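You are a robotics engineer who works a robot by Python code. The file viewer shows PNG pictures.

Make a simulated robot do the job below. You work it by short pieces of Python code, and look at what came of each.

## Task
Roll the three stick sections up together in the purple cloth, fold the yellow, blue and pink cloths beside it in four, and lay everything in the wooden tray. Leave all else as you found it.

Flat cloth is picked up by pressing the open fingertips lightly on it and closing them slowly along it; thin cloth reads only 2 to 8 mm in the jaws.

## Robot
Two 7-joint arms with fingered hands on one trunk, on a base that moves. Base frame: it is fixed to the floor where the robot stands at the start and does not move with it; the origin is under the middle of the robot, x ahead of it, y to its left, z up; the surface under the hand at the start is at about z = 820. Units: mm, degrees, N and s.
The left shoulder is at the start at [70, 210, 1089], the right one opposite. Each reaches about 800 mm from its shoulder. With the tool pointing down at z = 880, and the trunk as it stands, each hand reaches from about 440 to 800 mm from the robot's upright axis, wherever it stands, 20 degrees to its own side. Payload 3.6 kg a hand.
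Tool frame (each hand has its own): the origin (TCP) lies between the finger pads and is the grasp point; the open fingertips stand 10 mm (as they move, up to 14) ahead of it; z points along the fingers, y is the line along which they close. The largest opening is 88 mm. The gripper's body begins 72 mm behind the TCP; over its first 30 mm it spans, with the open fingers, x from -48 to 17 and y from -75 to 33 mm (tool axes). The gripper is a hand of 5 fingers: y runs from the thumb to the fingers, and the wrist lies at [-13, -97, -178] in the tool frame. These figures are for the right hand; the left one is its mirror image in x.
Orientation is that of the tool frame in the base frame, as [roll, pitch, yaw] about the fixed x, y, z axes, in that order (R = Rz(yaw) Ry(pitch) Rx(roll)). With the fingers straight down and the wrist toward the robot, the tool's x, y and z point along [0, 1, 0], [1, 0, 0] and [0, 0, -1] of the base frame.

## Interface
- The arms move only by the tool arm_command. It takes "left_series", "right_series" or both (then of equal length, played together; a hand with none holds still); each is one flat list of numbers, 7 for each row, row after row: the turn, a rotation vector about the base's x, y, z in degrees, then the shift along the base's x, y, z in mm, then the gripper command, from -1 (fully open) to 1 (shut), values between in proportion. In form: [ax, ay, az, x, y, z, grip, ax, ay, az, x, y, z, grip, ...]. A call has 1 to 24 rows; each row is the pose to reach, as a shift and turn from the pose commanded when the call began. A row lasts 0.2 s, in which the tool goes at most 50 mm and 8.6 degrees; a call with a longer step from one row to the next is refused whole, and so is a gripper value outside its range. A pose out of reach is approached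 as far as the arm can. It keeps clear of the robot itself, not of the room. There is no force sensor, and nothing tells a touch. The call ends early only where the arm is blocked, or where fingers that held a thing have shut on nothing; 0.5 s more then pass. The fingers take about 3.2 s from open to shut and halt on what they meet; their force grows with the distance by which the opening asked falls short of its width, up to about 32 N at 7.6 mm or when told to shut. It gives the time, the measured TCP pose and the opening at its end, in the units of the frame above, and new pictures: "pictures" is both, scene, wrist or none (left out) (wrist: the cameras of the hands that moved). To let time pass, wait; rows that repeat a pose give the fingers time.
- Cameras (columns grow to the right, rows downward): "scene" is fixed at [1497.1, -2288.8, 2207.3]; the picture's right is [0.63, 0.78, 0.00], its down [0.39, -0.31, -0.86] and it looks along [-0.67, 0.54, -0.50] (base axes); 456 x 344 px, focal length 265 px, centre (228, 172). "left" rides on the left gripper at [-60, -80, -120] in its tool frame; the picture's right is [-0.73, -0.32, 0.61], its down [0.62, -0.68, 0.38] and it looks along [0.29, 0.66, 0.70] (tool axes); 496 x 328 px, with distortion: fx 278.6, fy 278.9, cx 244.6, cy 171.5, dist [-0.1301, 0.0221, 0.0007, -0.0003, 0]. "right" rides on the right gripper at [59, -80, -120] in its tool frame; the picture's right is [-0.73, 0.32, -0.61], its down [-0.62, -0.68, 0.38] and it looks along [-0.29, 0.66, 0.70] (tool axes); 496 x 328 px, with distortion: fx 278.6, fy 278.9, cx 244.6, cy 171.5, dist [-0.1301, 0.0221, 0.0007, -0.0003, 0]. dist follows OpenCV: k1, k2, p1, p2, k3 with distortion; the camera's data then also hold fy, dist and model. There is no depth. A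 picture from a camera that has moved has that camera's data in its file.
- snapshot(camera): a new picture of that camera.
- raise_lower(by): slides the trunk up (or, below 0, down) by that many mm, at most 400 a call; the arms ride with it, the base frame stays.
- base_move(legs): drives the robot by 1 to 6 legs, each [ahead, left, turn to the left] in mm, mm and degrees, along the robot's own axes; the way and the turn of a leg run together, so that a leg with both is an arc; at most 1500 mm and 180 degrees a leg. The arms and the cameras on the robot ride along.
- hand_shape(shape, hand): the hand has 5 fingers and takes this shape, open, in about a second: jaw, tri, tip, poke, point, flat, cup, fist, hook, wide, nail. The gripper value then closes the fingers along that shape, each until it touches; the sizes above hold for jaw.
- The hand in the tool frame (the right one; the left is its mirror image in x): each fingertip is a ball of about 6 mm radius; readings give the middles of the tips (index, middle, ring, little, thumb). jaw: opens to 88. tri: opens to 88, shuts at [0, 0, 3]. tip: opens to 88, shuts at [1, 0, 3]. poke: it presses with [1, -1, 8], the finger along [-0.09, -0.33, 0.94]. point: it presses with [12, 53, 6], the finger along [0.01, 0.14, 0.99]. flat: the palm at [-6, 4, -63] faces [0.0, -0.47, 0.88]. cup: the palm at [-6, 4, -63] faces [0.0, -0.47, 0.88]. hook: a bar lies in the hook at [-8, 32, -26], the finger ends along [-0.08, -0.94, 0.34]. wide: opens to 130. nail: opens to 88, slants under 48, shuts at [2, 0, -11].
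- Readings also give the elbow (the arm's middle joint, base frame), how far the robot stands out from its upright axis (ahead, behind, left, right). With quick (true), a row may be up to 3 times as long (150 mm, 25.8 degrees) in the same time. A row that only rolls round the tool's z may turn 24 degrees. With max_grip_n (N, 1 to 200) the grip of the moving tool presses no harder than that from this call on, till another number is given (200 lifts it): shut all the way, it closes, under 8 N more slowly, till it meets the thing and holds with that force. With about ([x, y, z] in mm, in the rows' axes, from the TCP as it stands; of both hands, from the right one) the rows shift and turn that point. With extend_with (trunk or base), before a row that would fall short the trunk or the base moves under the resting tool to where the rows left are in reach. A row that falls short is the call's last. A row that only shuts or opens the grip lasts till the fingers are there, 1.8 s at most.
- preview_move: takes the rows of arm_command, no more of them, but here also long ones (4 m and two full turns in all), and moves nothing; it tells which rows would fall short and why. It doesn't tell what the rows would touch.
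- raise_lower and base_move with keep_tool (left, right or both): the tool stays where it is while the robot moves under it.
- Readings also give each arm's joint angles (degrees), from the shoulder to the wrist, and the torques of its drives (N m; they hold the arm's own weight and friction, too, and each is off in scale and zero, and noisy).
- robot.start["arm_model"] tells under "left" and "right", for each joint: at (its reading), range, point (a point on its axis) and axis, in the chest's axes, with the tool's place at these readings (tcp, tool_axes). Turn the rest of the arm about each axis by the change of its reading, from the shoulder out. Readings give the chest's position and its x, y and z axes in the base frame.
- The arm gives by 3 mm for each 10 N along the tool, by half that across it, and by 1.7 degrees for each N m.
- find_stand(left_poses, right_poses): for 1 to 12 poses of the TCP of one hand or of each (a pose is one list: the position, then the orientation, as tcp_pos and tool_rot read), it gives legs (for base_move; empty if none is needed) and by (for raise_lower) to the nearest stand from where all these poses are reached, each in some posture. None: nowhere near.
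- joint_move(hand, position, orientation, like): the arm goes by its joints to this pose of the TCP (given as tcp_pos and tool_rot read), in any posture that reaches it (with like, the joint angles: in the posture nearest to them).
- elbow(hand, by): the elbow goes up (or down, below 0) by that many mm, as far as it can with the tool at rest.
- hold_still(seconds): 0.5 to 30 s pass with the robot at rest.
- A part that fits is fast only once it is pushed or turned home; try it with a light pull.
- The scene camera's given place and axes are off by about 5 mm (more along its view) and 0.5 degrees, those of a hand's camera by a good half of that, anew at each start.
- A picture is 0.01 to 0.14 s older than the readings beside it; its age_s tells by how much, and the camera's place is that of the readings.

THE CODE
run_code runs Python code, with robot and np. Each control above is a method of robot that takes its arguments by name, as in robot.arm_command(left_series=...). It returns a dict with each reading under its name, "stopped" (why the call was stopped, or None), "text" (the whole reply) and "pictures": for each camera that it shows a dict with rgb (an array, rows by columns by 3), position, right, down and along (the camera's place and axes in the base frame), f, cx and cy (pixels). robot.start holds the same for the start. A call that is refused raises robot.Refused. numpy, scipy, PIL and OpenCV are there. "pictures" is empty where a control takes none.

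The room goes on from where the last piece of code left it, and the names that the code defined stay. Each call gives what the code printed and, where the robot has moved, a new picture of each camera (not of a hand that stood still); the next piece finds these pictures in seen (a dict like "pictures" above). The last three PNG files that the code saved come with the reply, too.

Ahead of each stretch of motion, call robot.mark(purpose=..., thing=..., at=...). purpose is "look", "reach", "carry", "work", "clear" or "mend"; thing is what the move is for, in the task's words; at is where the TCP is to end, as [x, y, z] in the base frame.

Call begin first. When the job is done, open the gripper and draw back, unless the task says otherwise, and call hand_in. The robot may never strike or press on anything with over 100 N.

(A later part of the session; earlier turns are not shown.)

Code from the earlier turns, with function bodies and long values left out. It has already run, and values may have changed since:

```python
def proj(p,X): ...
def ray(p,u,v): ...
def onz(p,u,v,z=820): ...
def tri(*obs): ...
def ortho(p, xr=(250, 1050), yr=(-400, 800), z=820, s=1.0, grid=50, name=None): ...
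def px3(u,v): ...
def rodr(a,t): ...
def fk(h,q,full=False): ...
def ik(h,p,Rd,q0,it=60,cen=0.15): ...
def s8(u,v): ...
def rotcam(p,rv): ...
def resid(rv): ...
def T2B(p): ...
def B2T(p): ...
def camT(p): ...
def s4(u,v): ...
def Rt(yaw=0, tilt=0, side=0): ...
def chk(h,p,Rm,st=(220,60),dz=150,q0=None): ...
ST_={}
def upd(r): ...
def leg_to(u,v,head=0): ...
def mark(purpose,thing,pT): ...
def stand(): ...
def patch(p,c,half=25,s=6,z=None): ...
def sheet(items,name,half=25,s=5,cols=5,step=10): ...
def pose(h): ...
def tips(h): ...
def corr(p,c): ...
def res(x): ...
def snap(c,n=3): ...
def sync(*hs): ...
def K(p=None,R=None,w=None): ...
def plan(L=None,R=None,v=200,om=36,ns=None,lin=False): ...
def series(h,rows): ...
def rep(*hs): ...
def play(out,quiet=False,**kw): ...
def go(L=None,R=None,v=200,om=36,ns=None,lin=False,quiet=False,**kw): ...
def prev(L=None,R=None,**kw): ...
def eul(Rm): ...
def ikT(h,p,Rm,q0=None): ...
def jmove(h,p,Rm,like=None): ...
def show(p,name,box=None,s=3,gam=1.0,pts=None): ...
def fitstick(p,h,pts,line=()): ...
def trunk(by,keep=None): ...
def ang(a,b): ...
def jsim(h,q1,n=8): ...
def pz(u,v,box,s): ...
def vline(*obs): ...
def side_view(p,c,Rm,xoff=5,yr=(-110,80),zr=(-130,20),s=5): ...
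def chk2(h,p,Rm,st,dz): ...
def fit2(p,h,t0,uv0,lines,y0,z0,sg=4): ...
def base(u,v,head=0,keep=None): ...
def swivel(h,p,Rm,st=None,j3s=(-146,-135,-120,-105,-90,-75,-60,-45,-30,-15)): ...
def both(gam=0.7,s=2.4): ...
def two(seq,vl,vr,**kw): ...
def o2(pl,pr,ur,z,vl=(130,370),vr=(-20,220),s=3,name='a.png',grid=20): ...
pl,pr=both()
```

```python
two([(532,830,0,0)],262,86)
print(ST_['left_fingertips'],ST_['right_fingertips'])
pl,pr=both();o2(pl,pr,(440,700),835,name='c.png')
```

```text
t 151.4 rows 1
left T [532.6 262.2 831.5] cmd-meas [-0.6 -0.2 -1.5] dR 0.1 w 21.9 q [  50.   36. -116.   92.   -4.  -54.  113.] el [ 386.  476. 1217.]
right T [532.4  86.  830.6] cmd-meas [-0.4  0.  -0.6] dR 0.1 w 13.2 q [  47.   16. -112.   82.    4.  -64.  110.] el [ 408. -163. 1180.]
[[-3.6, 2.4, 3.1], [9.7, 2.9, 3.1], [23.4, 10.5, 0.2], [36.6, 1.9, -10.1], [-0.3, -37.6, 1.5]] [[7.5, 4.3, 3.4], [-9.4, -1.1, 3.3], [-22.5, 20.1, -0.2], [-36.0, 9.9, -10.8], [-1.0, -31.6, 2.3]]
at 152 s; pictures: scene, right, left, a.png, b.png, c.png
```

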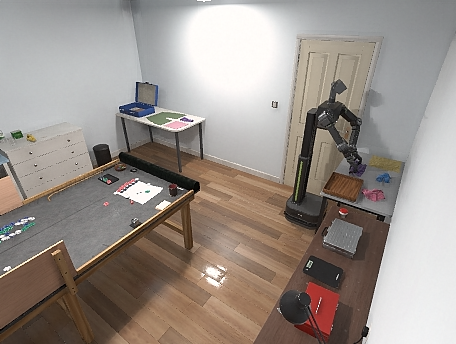

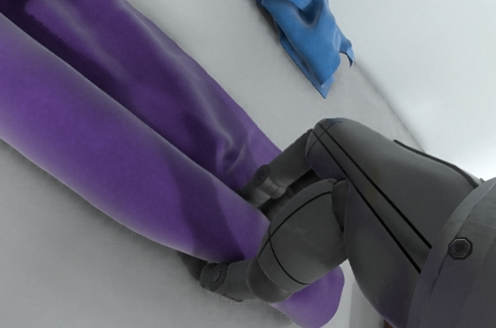

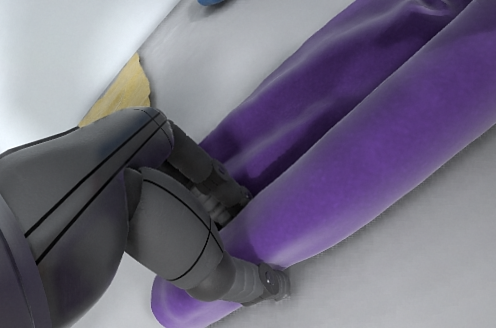

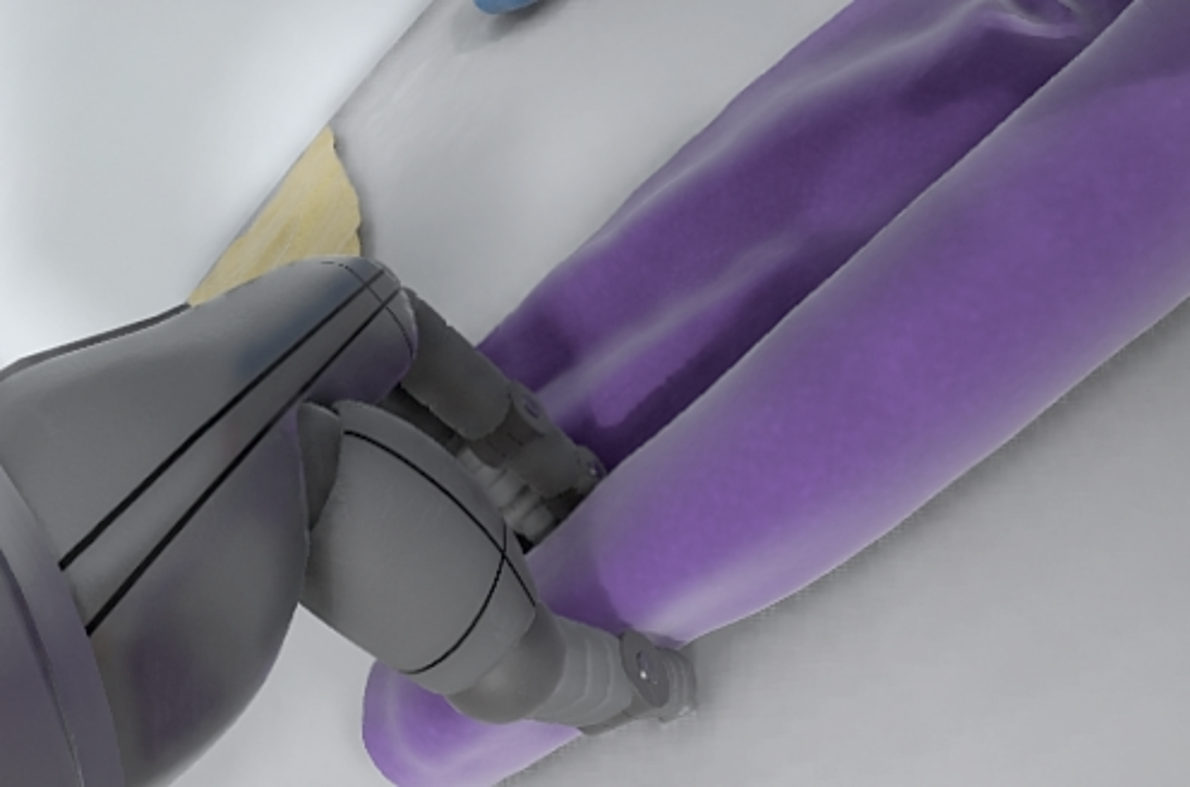

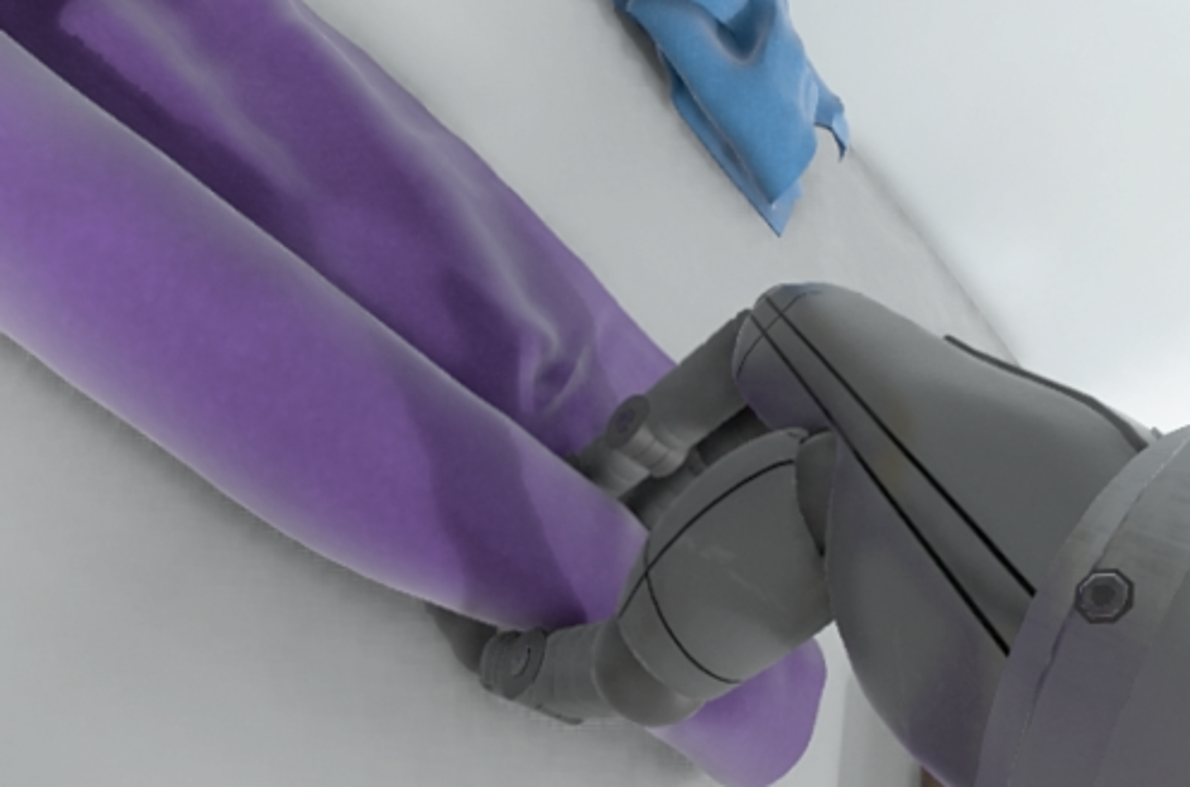

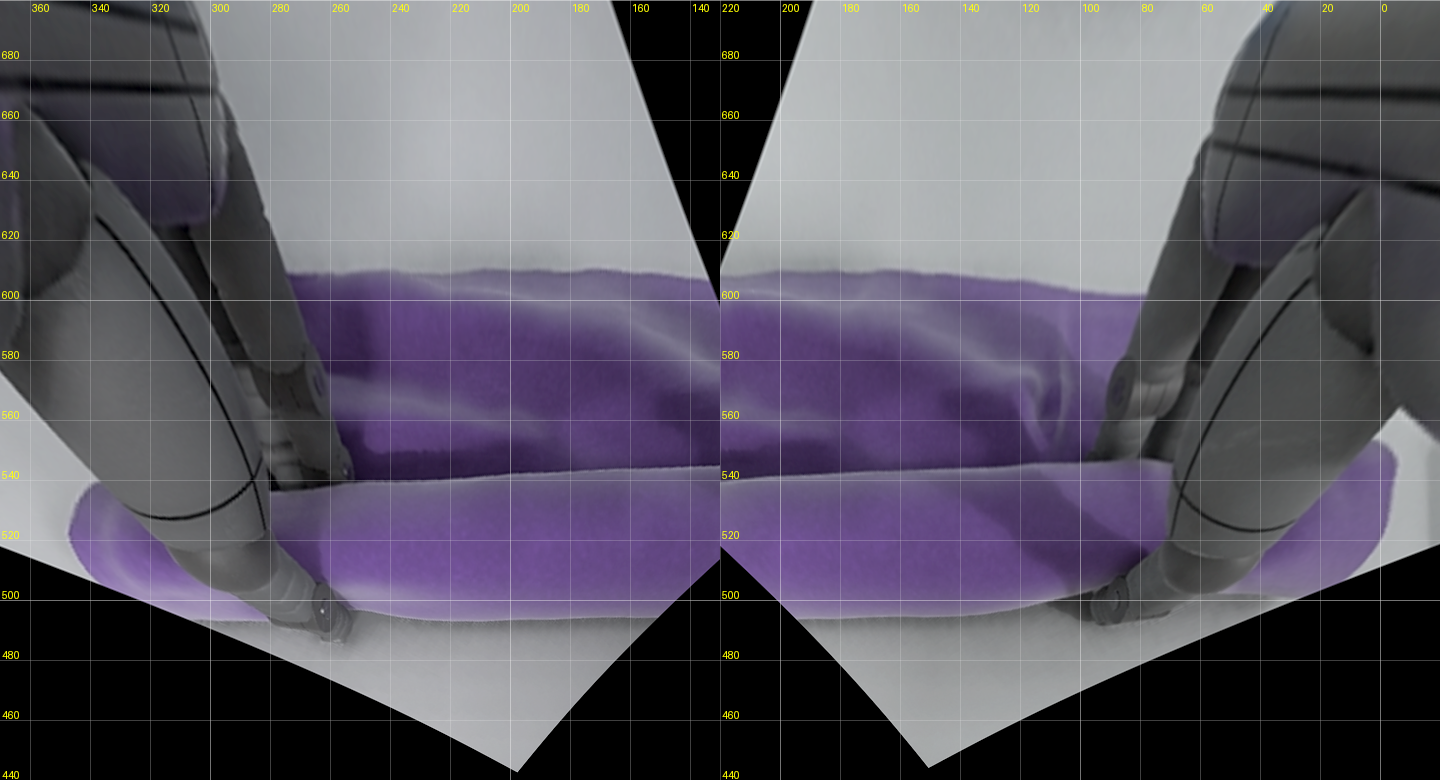

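```python
def about(C,t,off):
    Rm=Rt(0,t);p=np.array([C[0],0,C[1]])-Rm@np.array([0,off[0],off[1]]);return (float(p[0]),float(p[2]),t)
mark('work','roll the purple cloth over the stick sections',[532,262,836])
seq=[about(C,t,(-15,-7))+(None,) for C,t in(((519,842),15),((522,847),30),((525,852),48))]
print(np.round(np.array([s[:3] for s in seq]),1))
prev(L=[K([u,262,z],Rt(0,t),w) for u,z,t,w in seq],R=[K([u,86,z],Rt(0,t),w) for u,z,t,w in seq])
two(seq,262,86,v=40,om=25)
print(ST_['left_fingertips'],ST_['right_fingertips']);print(tips('left'),tips('right'))
pl,pr=both();o2(pl,pr,(440,700),835,name='c.png')
```

```text
[[531.7 831.4  15. ]
 [531.5 833.4  30. ]
 [529.8 836.2  48. ]]
9 rows: every row is in reach
t 154.3 rows 10
left T [530.4 262.  836.8] cmd-meas [-0.5  0.  -0.6] dR 0.5 w 14.6 q [  60.   23. -115.   61.   89.  -53.   42.] el [ 439.  411. 1238.]
right T [530.6  86.4 836.8] cmd-meas [-0.7 -0.4 -0.6] dR 0.3 w 10.8 q [ 51.   4. -99.  47.  76. -64.  48.] el [ 431.  -99. 1199.]
[[-3.6, 2.5, 3.8], [9.3, 3.1, 5.7], [23.2, 5.3, 0.6], [35.5, 0.9, -11.5], [-0.5, -34.2, 1.7]] [[7.5, 4.3, 3.4], [-9.8, -4.1, 1.1], [-21.7, 12.1, -0.4], [-36.0, 9.9, -10.8], [0.3, -30.1, 2.3]]
[[529.2 258.3 832.4]
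 [528.2 271.2 830.6]
 [533.4 285.1 832.3]
 [539.4 297.5 843.6]
 [506.1 261.6 861. ]] [[530.9  93.9 831.3]
 [527.   76.6 839.2]
 [538.9  64.7 828.2]
 [545.2  50.4 836.8]
 [508.8  86.8 857.7]]
at 154 s; pictures: scene, right, left, a.png, b.png, c.png
```

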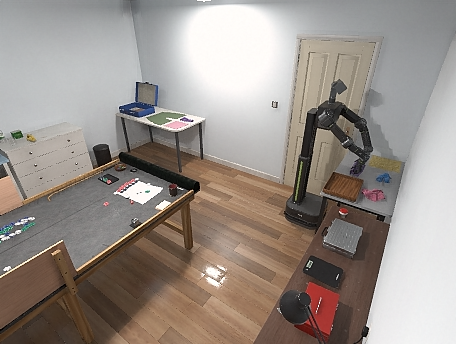

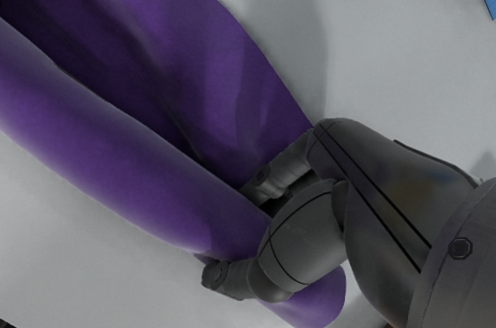

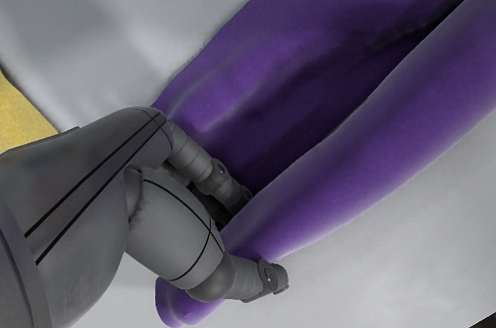

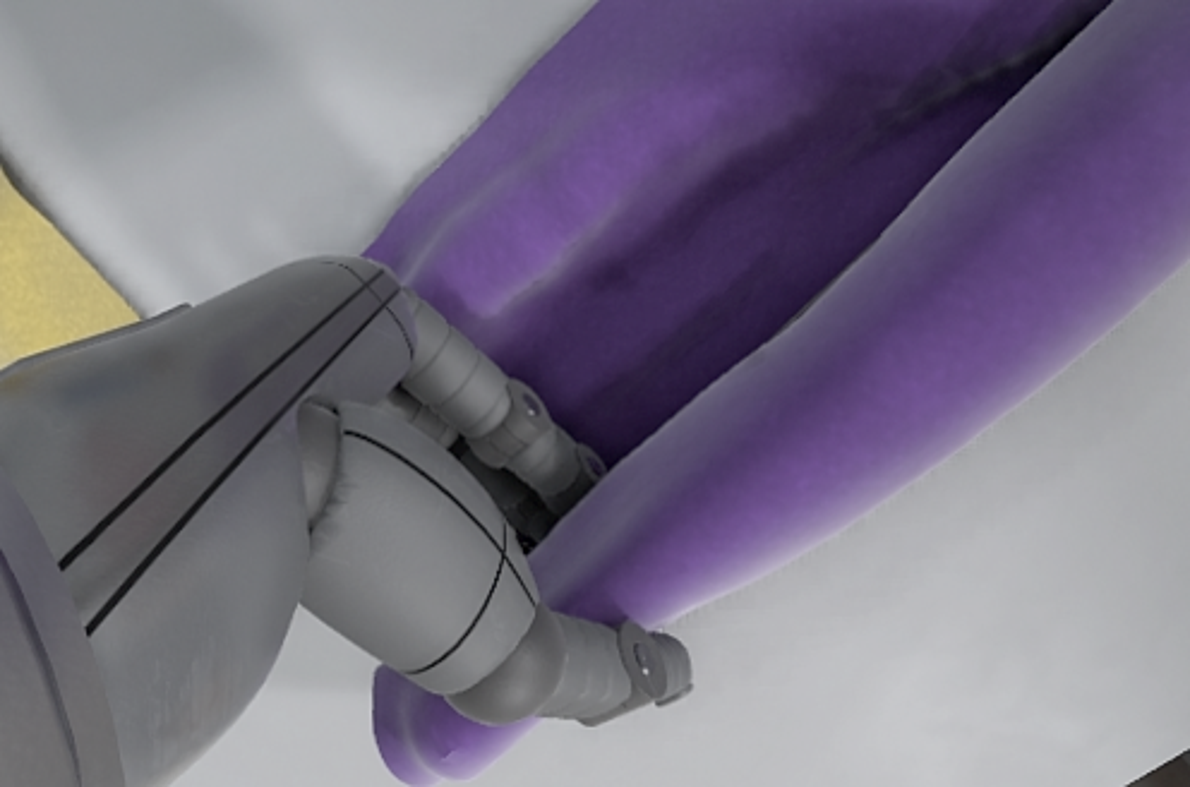

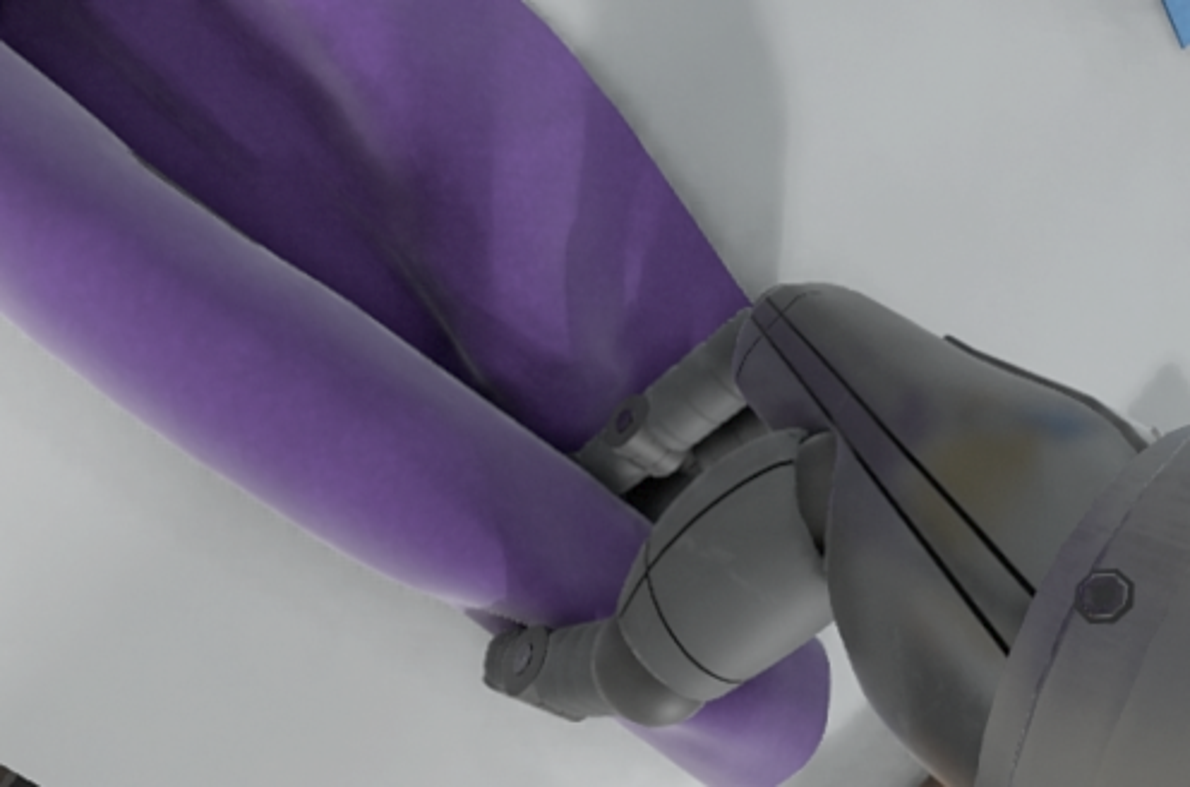

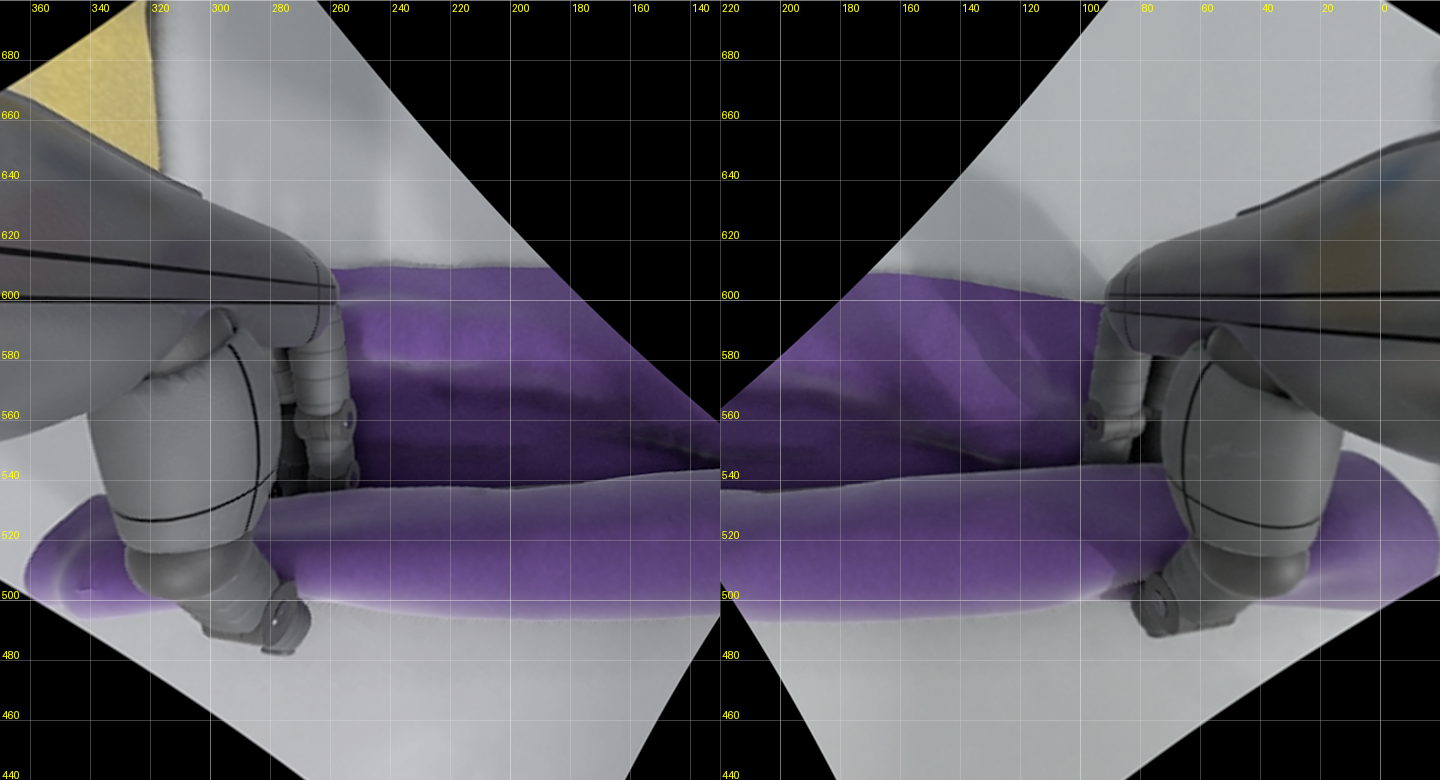

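```python
mark('clear','roll',[548,262,846])
rows={'left':[],'right':[]}
for k in range(1,15):
    yf=3+33*min(1,max(0,k-1.5)/12);th=np.degrees(np.arcsin(min(0.743,28/(35+yf))))
    T=np.array([507+7*k/14,860.5])
    u,z,t=about(T,th,(-34,2))
    for h,v in(('left',262),('right',86)):rows[h].append((np.array([u,v,z]),Rt(0,t),60.))
print([ (r[0].round(1).tolist()) for r in rows['left'][::3]])
play(rows)
print(tips('left')[[0,1,4]],tips('right')[[0,1,4]])
pl,pr=both();o2(pl,pr,(440,700),835,name='c.png')
```

```text
[[532.0, 262.0, 836.8], [536.8, 262.0, 840.8], [540.4, 262.0, 844.3], [543.2, 262.0, 846.8], [545.4, 262.0, 848.7]]
t 157.5 rows 14
left T [547.  262.  850.1] cmd-meas [-1.   0.  -1.2] dR 0.3 w 59.1 q [  64.   32. -121.   85.   46.  -43.   84.] el [ 432.  455. 1263.]
right T [546.2  86.  849. ] cmd-meas [-0.1  0.  -0.1] dR 0.2 w 61.8 q [  56.   14. -109.   75.   44.  -56.   84.] el [ 441. -154. 1217.]
[[579.1 256.5 832.6]
 [579.3 270.3 832.5]
 [512.5 261.6 863.1]] [[578.5  90.8 832.3]
 [578.1  77.5 832.2]
 [511.5  86.3 861.1]]
at 158 s; pictures: scene, right, left, a.png, b.png, c.png
```

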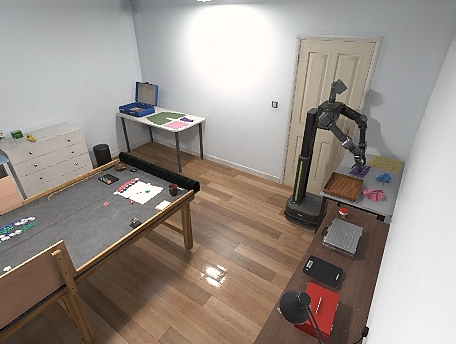

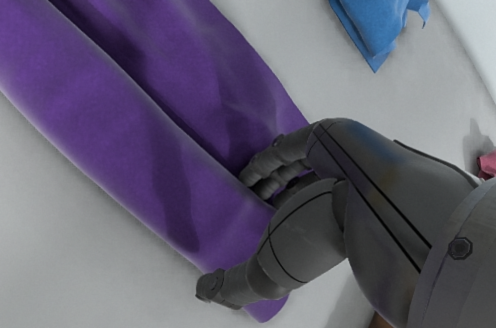

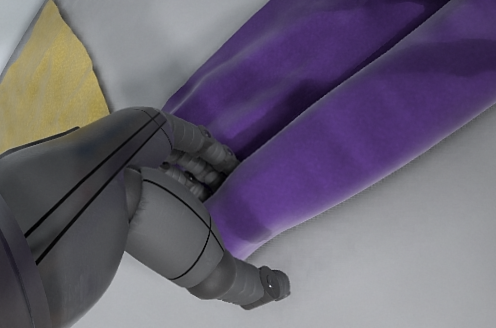

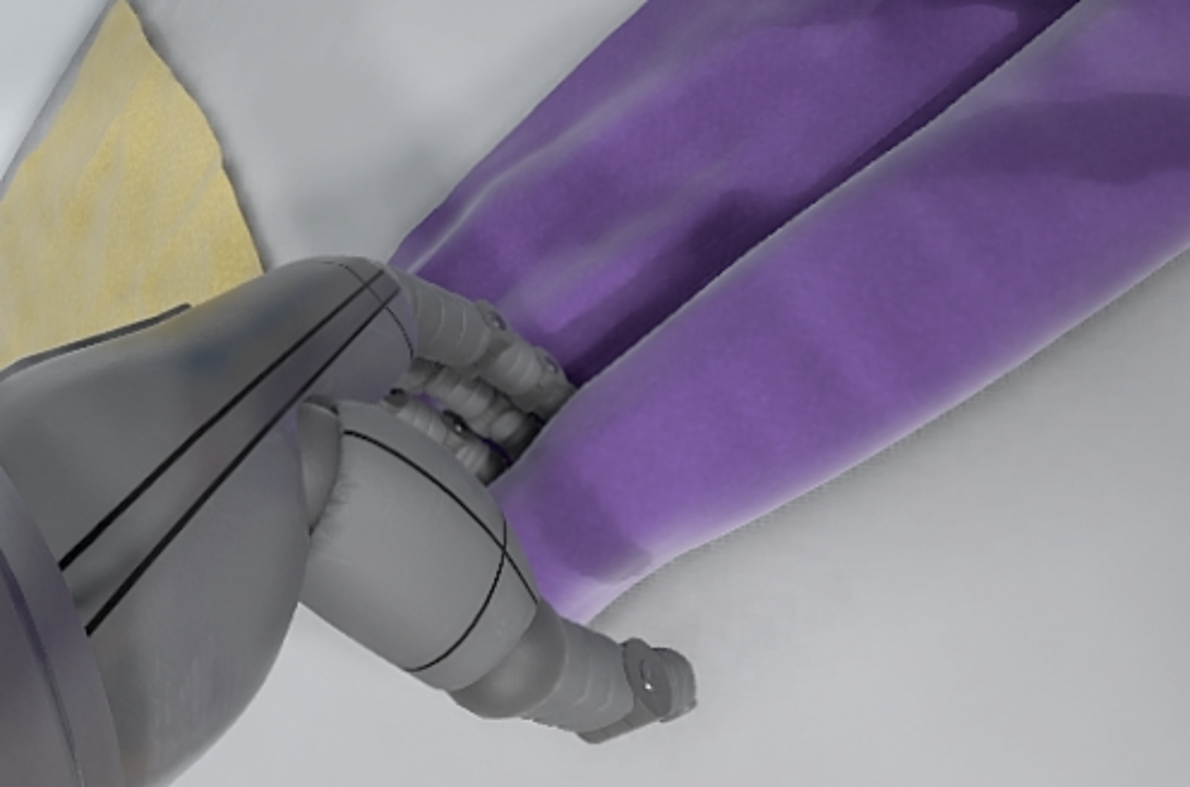

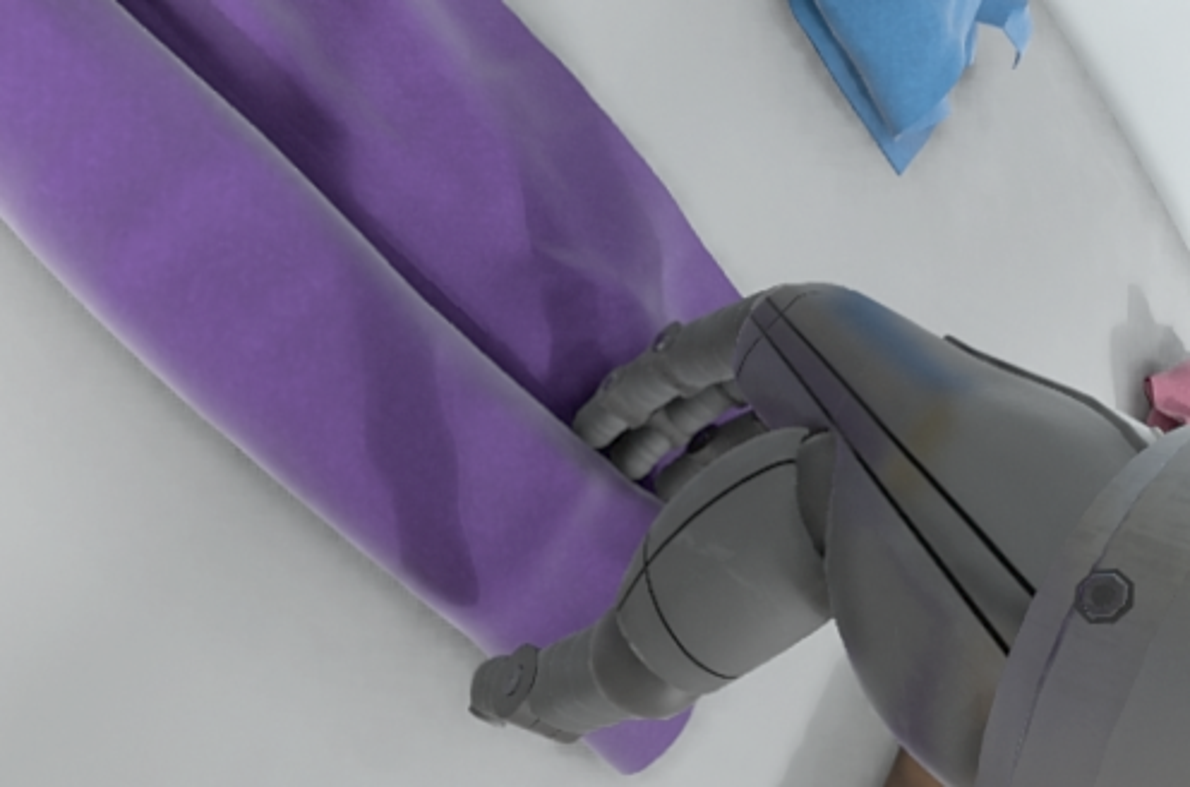

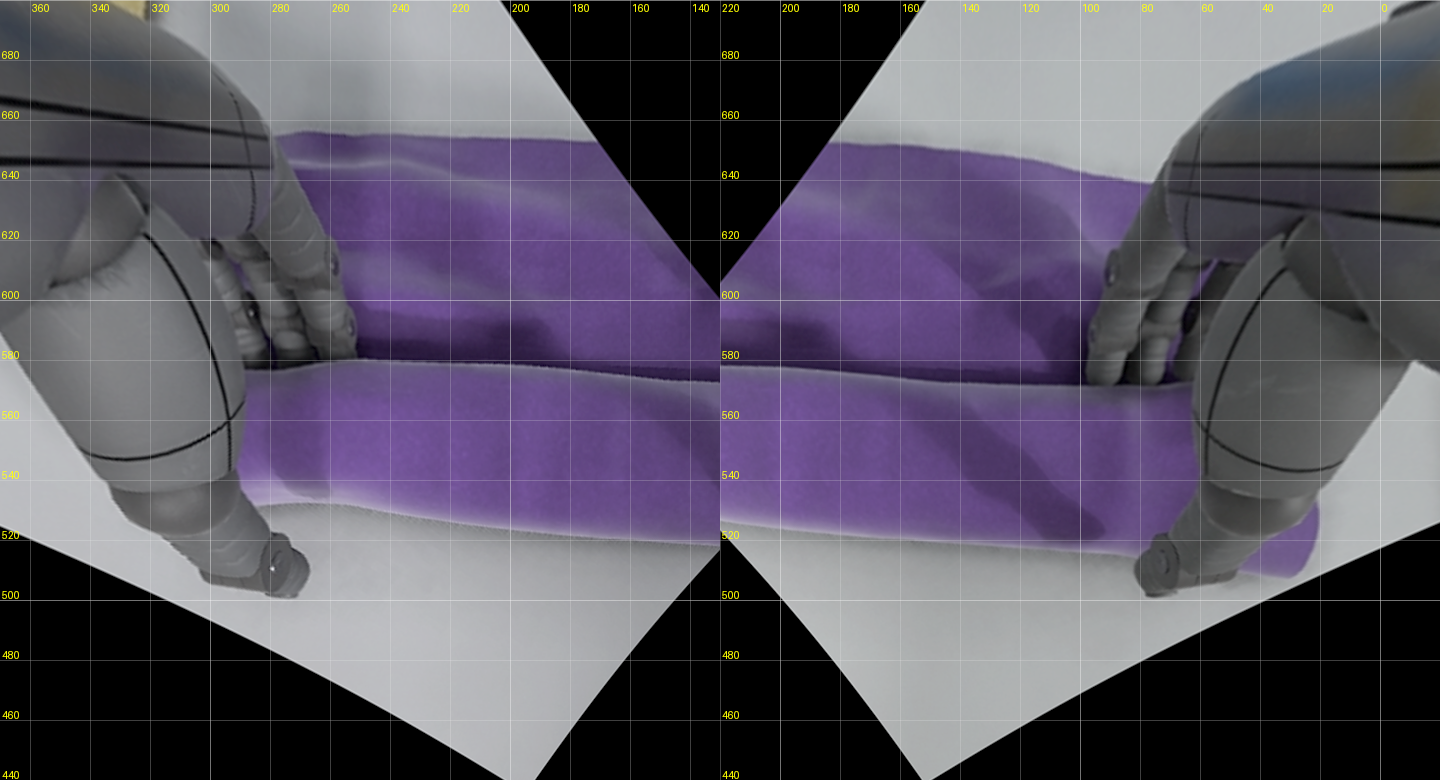

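```python
mark('work','roll the purple cloth over the stick sections',[636,262,850])
def tp(seq,v,off): 
    o=[]
    for u,z,t in seq:
        a=about((u,z),t,off);o.append(K([a[0],v,a[1]],Rt(0,t)))
    return o
go(L=tp([(530,851,14),(540,841,2),(562,841,-7),(598,842,-9)],262,(-36,2.5)),R=tp([(522,851,14),(528,842,2),(554,842,-7),(596,843,-9)],86,(-36,2.5)),v=[50,40,45,45],om=25)
print(tips('left')[[0,1,4]],tips('right')[[0,1,4]])
pl,pr=both();o2(pl,pr,(480,740),835,name='c.png')
```

```text
t 160.7 rows 13
left T [633.7 262.2 850.9] cmd-meas [-0.6 -0.2 -0.8] dR 0.3 w 58.9 q [  53.   32. -112.   79.   -7.  -47.  113.] el [ 405.  454. 1221.]
right T [631.2  86.4 852.1] cmd-meas [ 0.  -0.4 -1. ] dR 0.4 w 59.1 q [  52.   12. -112.   70.    2.  -57.  110.] el [ 429. -142. 1198.]
[[670.2 256.7 853.4]
 [668.6 271.3 853.4]
 [597.6 261.8 843.4]] [[667.4  91.3 855.1]
 [667.2  78.  854.9]
 [594.8  87.  845. ]]
at 161 s; pictures: scene, right, left, a.png, b.png, c.png
```

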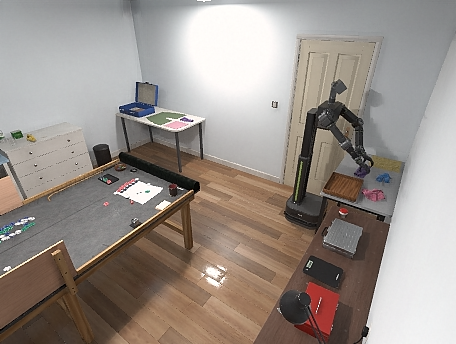

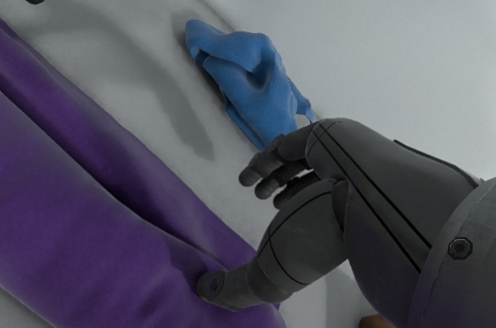

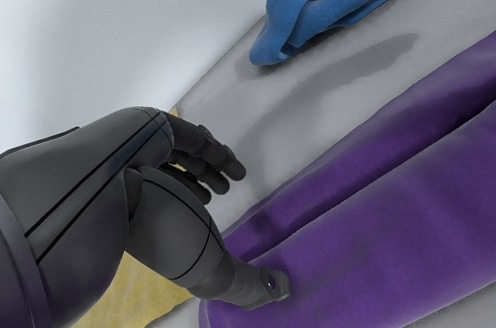

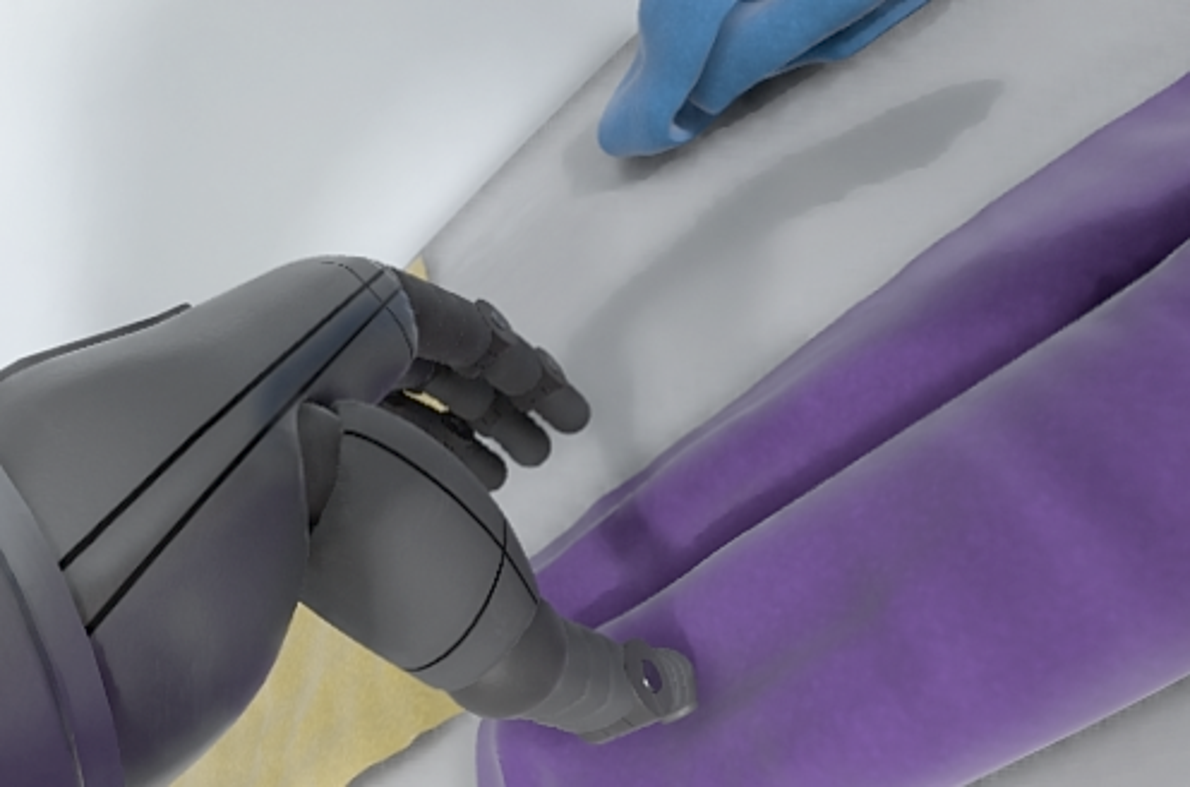

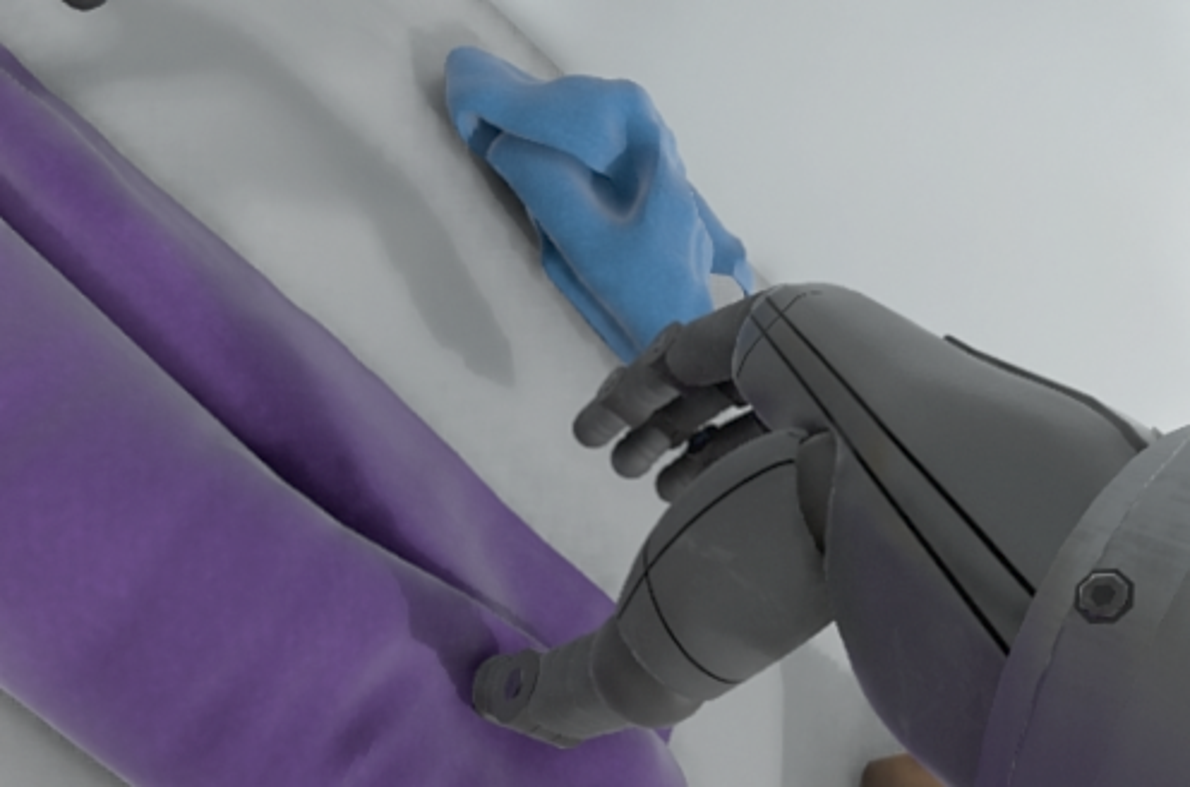

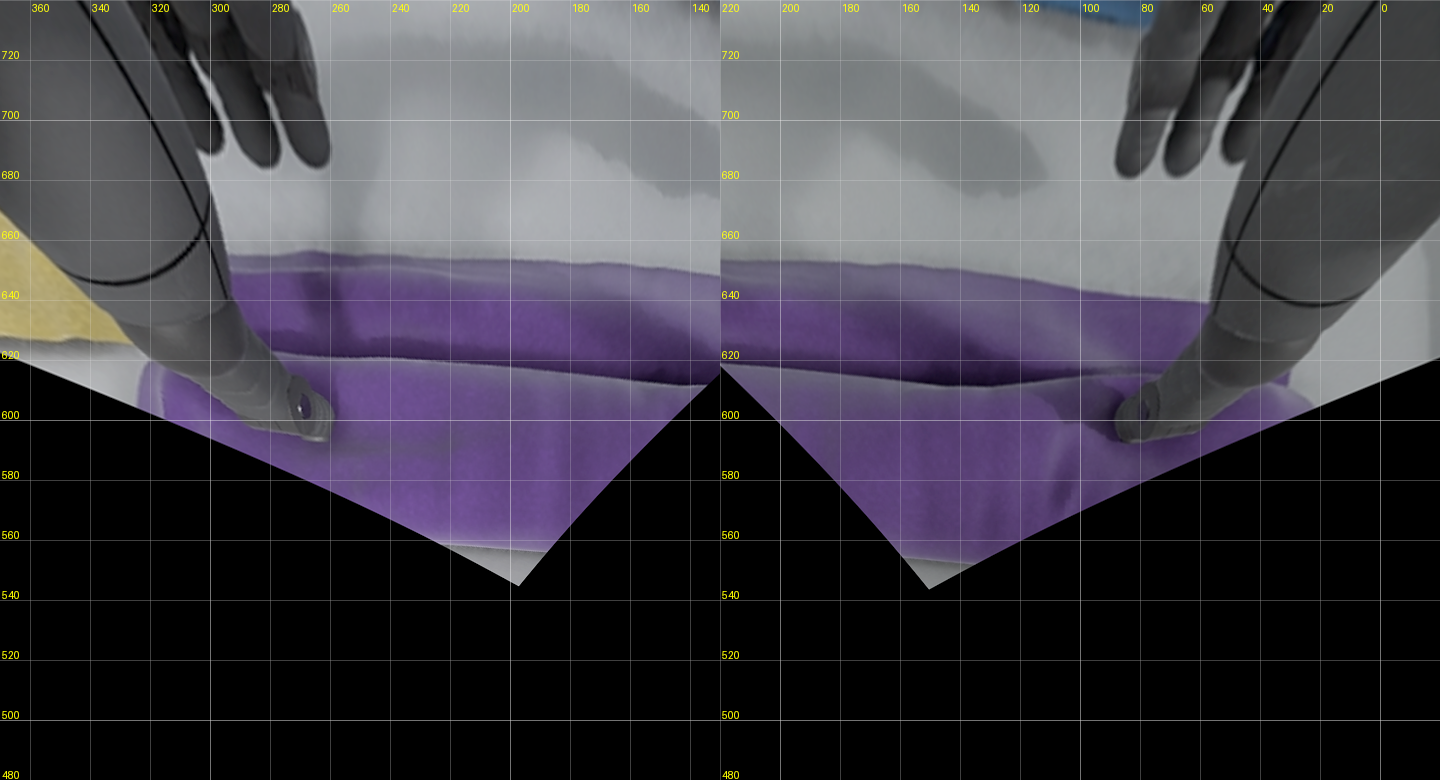

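```python
mark('work','roll the purple cloth over the stick sections',[676,262,850])
go(L=tp([(596,862,-9),(572,860,-9),(570,841,-9),(596,841,-9),(644,842,-9)],262,(-36,2.5)),R=tp([(594,862,-9),(564,860,-9),(561,841,-9),(590,841,-9),(640,842,-9)],86,(-36,2.5)),v=[80,90,55,50,50],om=25)
pl,pr=both();o2(pl,pr,(520,780),835,name='c.png')
```

```text
t 164.7 rows 15
left T [679.4 262.  853.1] cmd-meas [-0.3  0.  -3. ] dR 0.4 w 57.5 q [  55.   27. -111.   68.   -1.  -40.  110.] el [ 420.  431. 1223.]
right T [675.1  86.4 851.5] cmd-meas [ 0.1 -0.4 -1.4] dR 0.5 w 60.2 q [  54.    7. -111.   58.    6.  -48.  107.] el [ 434. -117. 1204.]
at 165 s; pictures: scene, right, left, a.png, b.png, c.png
```

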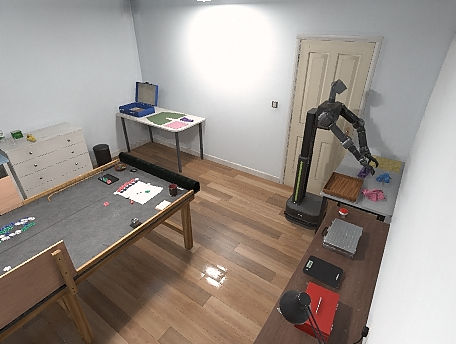

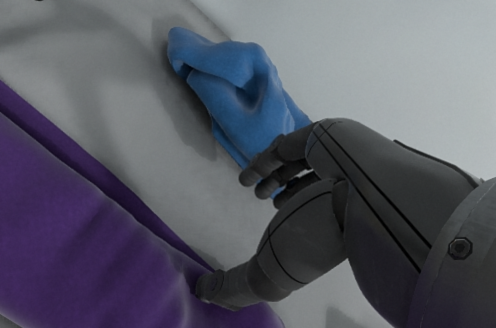

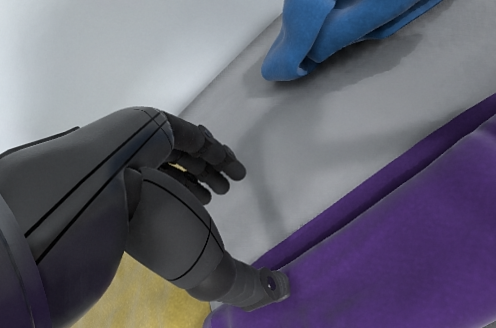

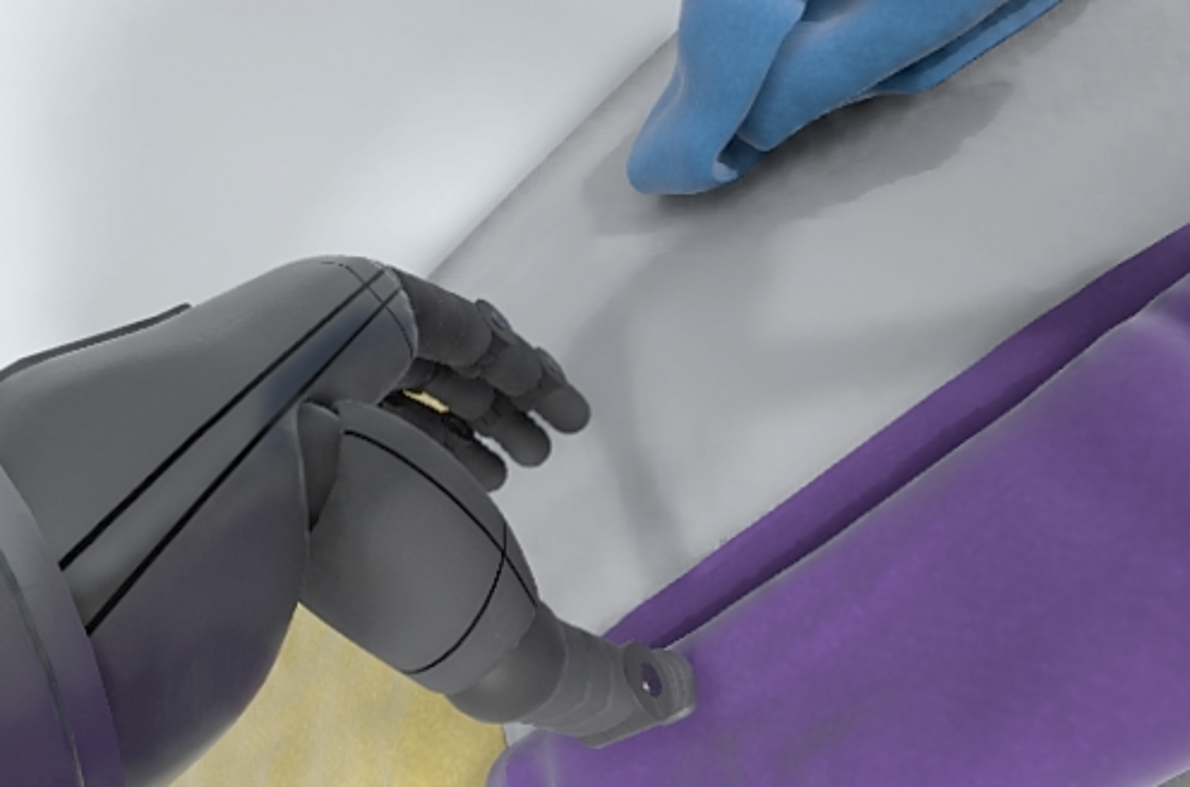

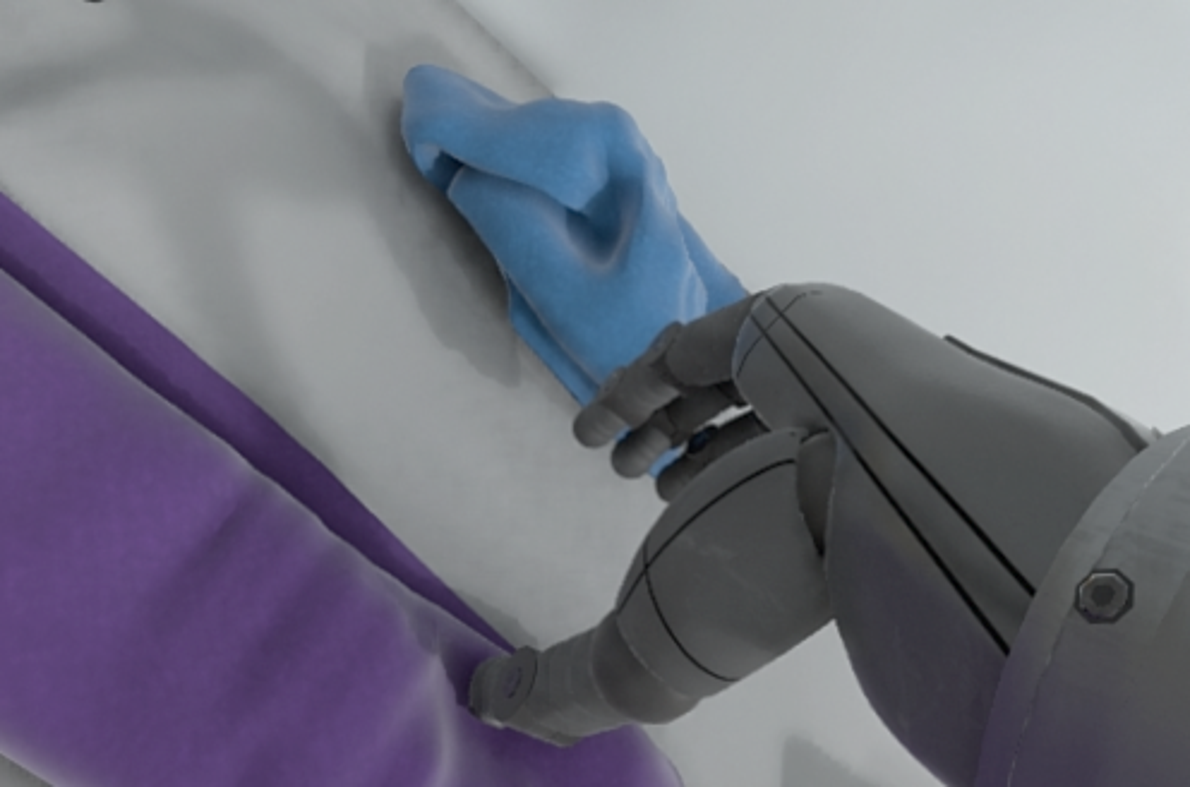

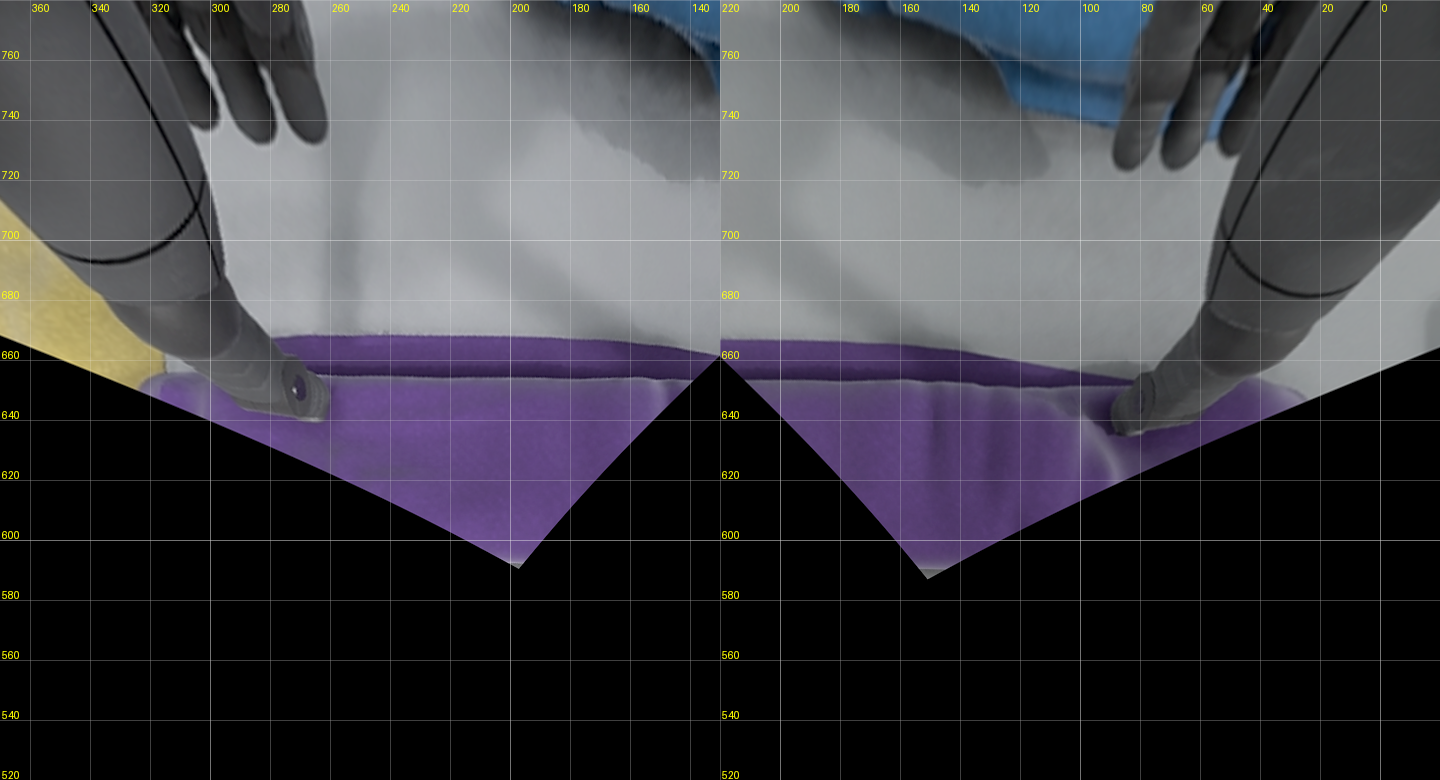

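```python
mark('work','roll the purple cloth over the stick sections',[712,262,850])
go(L=tp([(642,862,-11),(606,861,-12),(604,842,-12),(632,842,-12),(680,843,-12)],262,(-36,2.5)),R=tp([(638,862,-11),(602,861,-12),(600,842,-12),(628,842,-12),(676,843,-12)],86,(-36,2.5)),v=[80,100,55,50,50],om=25)
pl,pr=both();o2(pl,pr,(520,780),835,name='c.png')
```

```text
t 168.4 rows 14
left T [715.1 262.4 854.4] cmd-meas [-0.4 -0.4 -1.5] dR 0.3 w 61.0 q [  55.   23. -110.   59.   -4.  -35.  112.] el [ 426.  411. 1219.]
right T [710.4  86.4 852.7] cmd-meas [ 0.3 -0.4  0.2] dR 0.4 w 58.6 q [  53.    3. -109.   46.    4.  -42.  107.] el [ 433.  -95. 1200.]
at 168 s; pictures: scene, right, left, a.png, b.png, c.png
```

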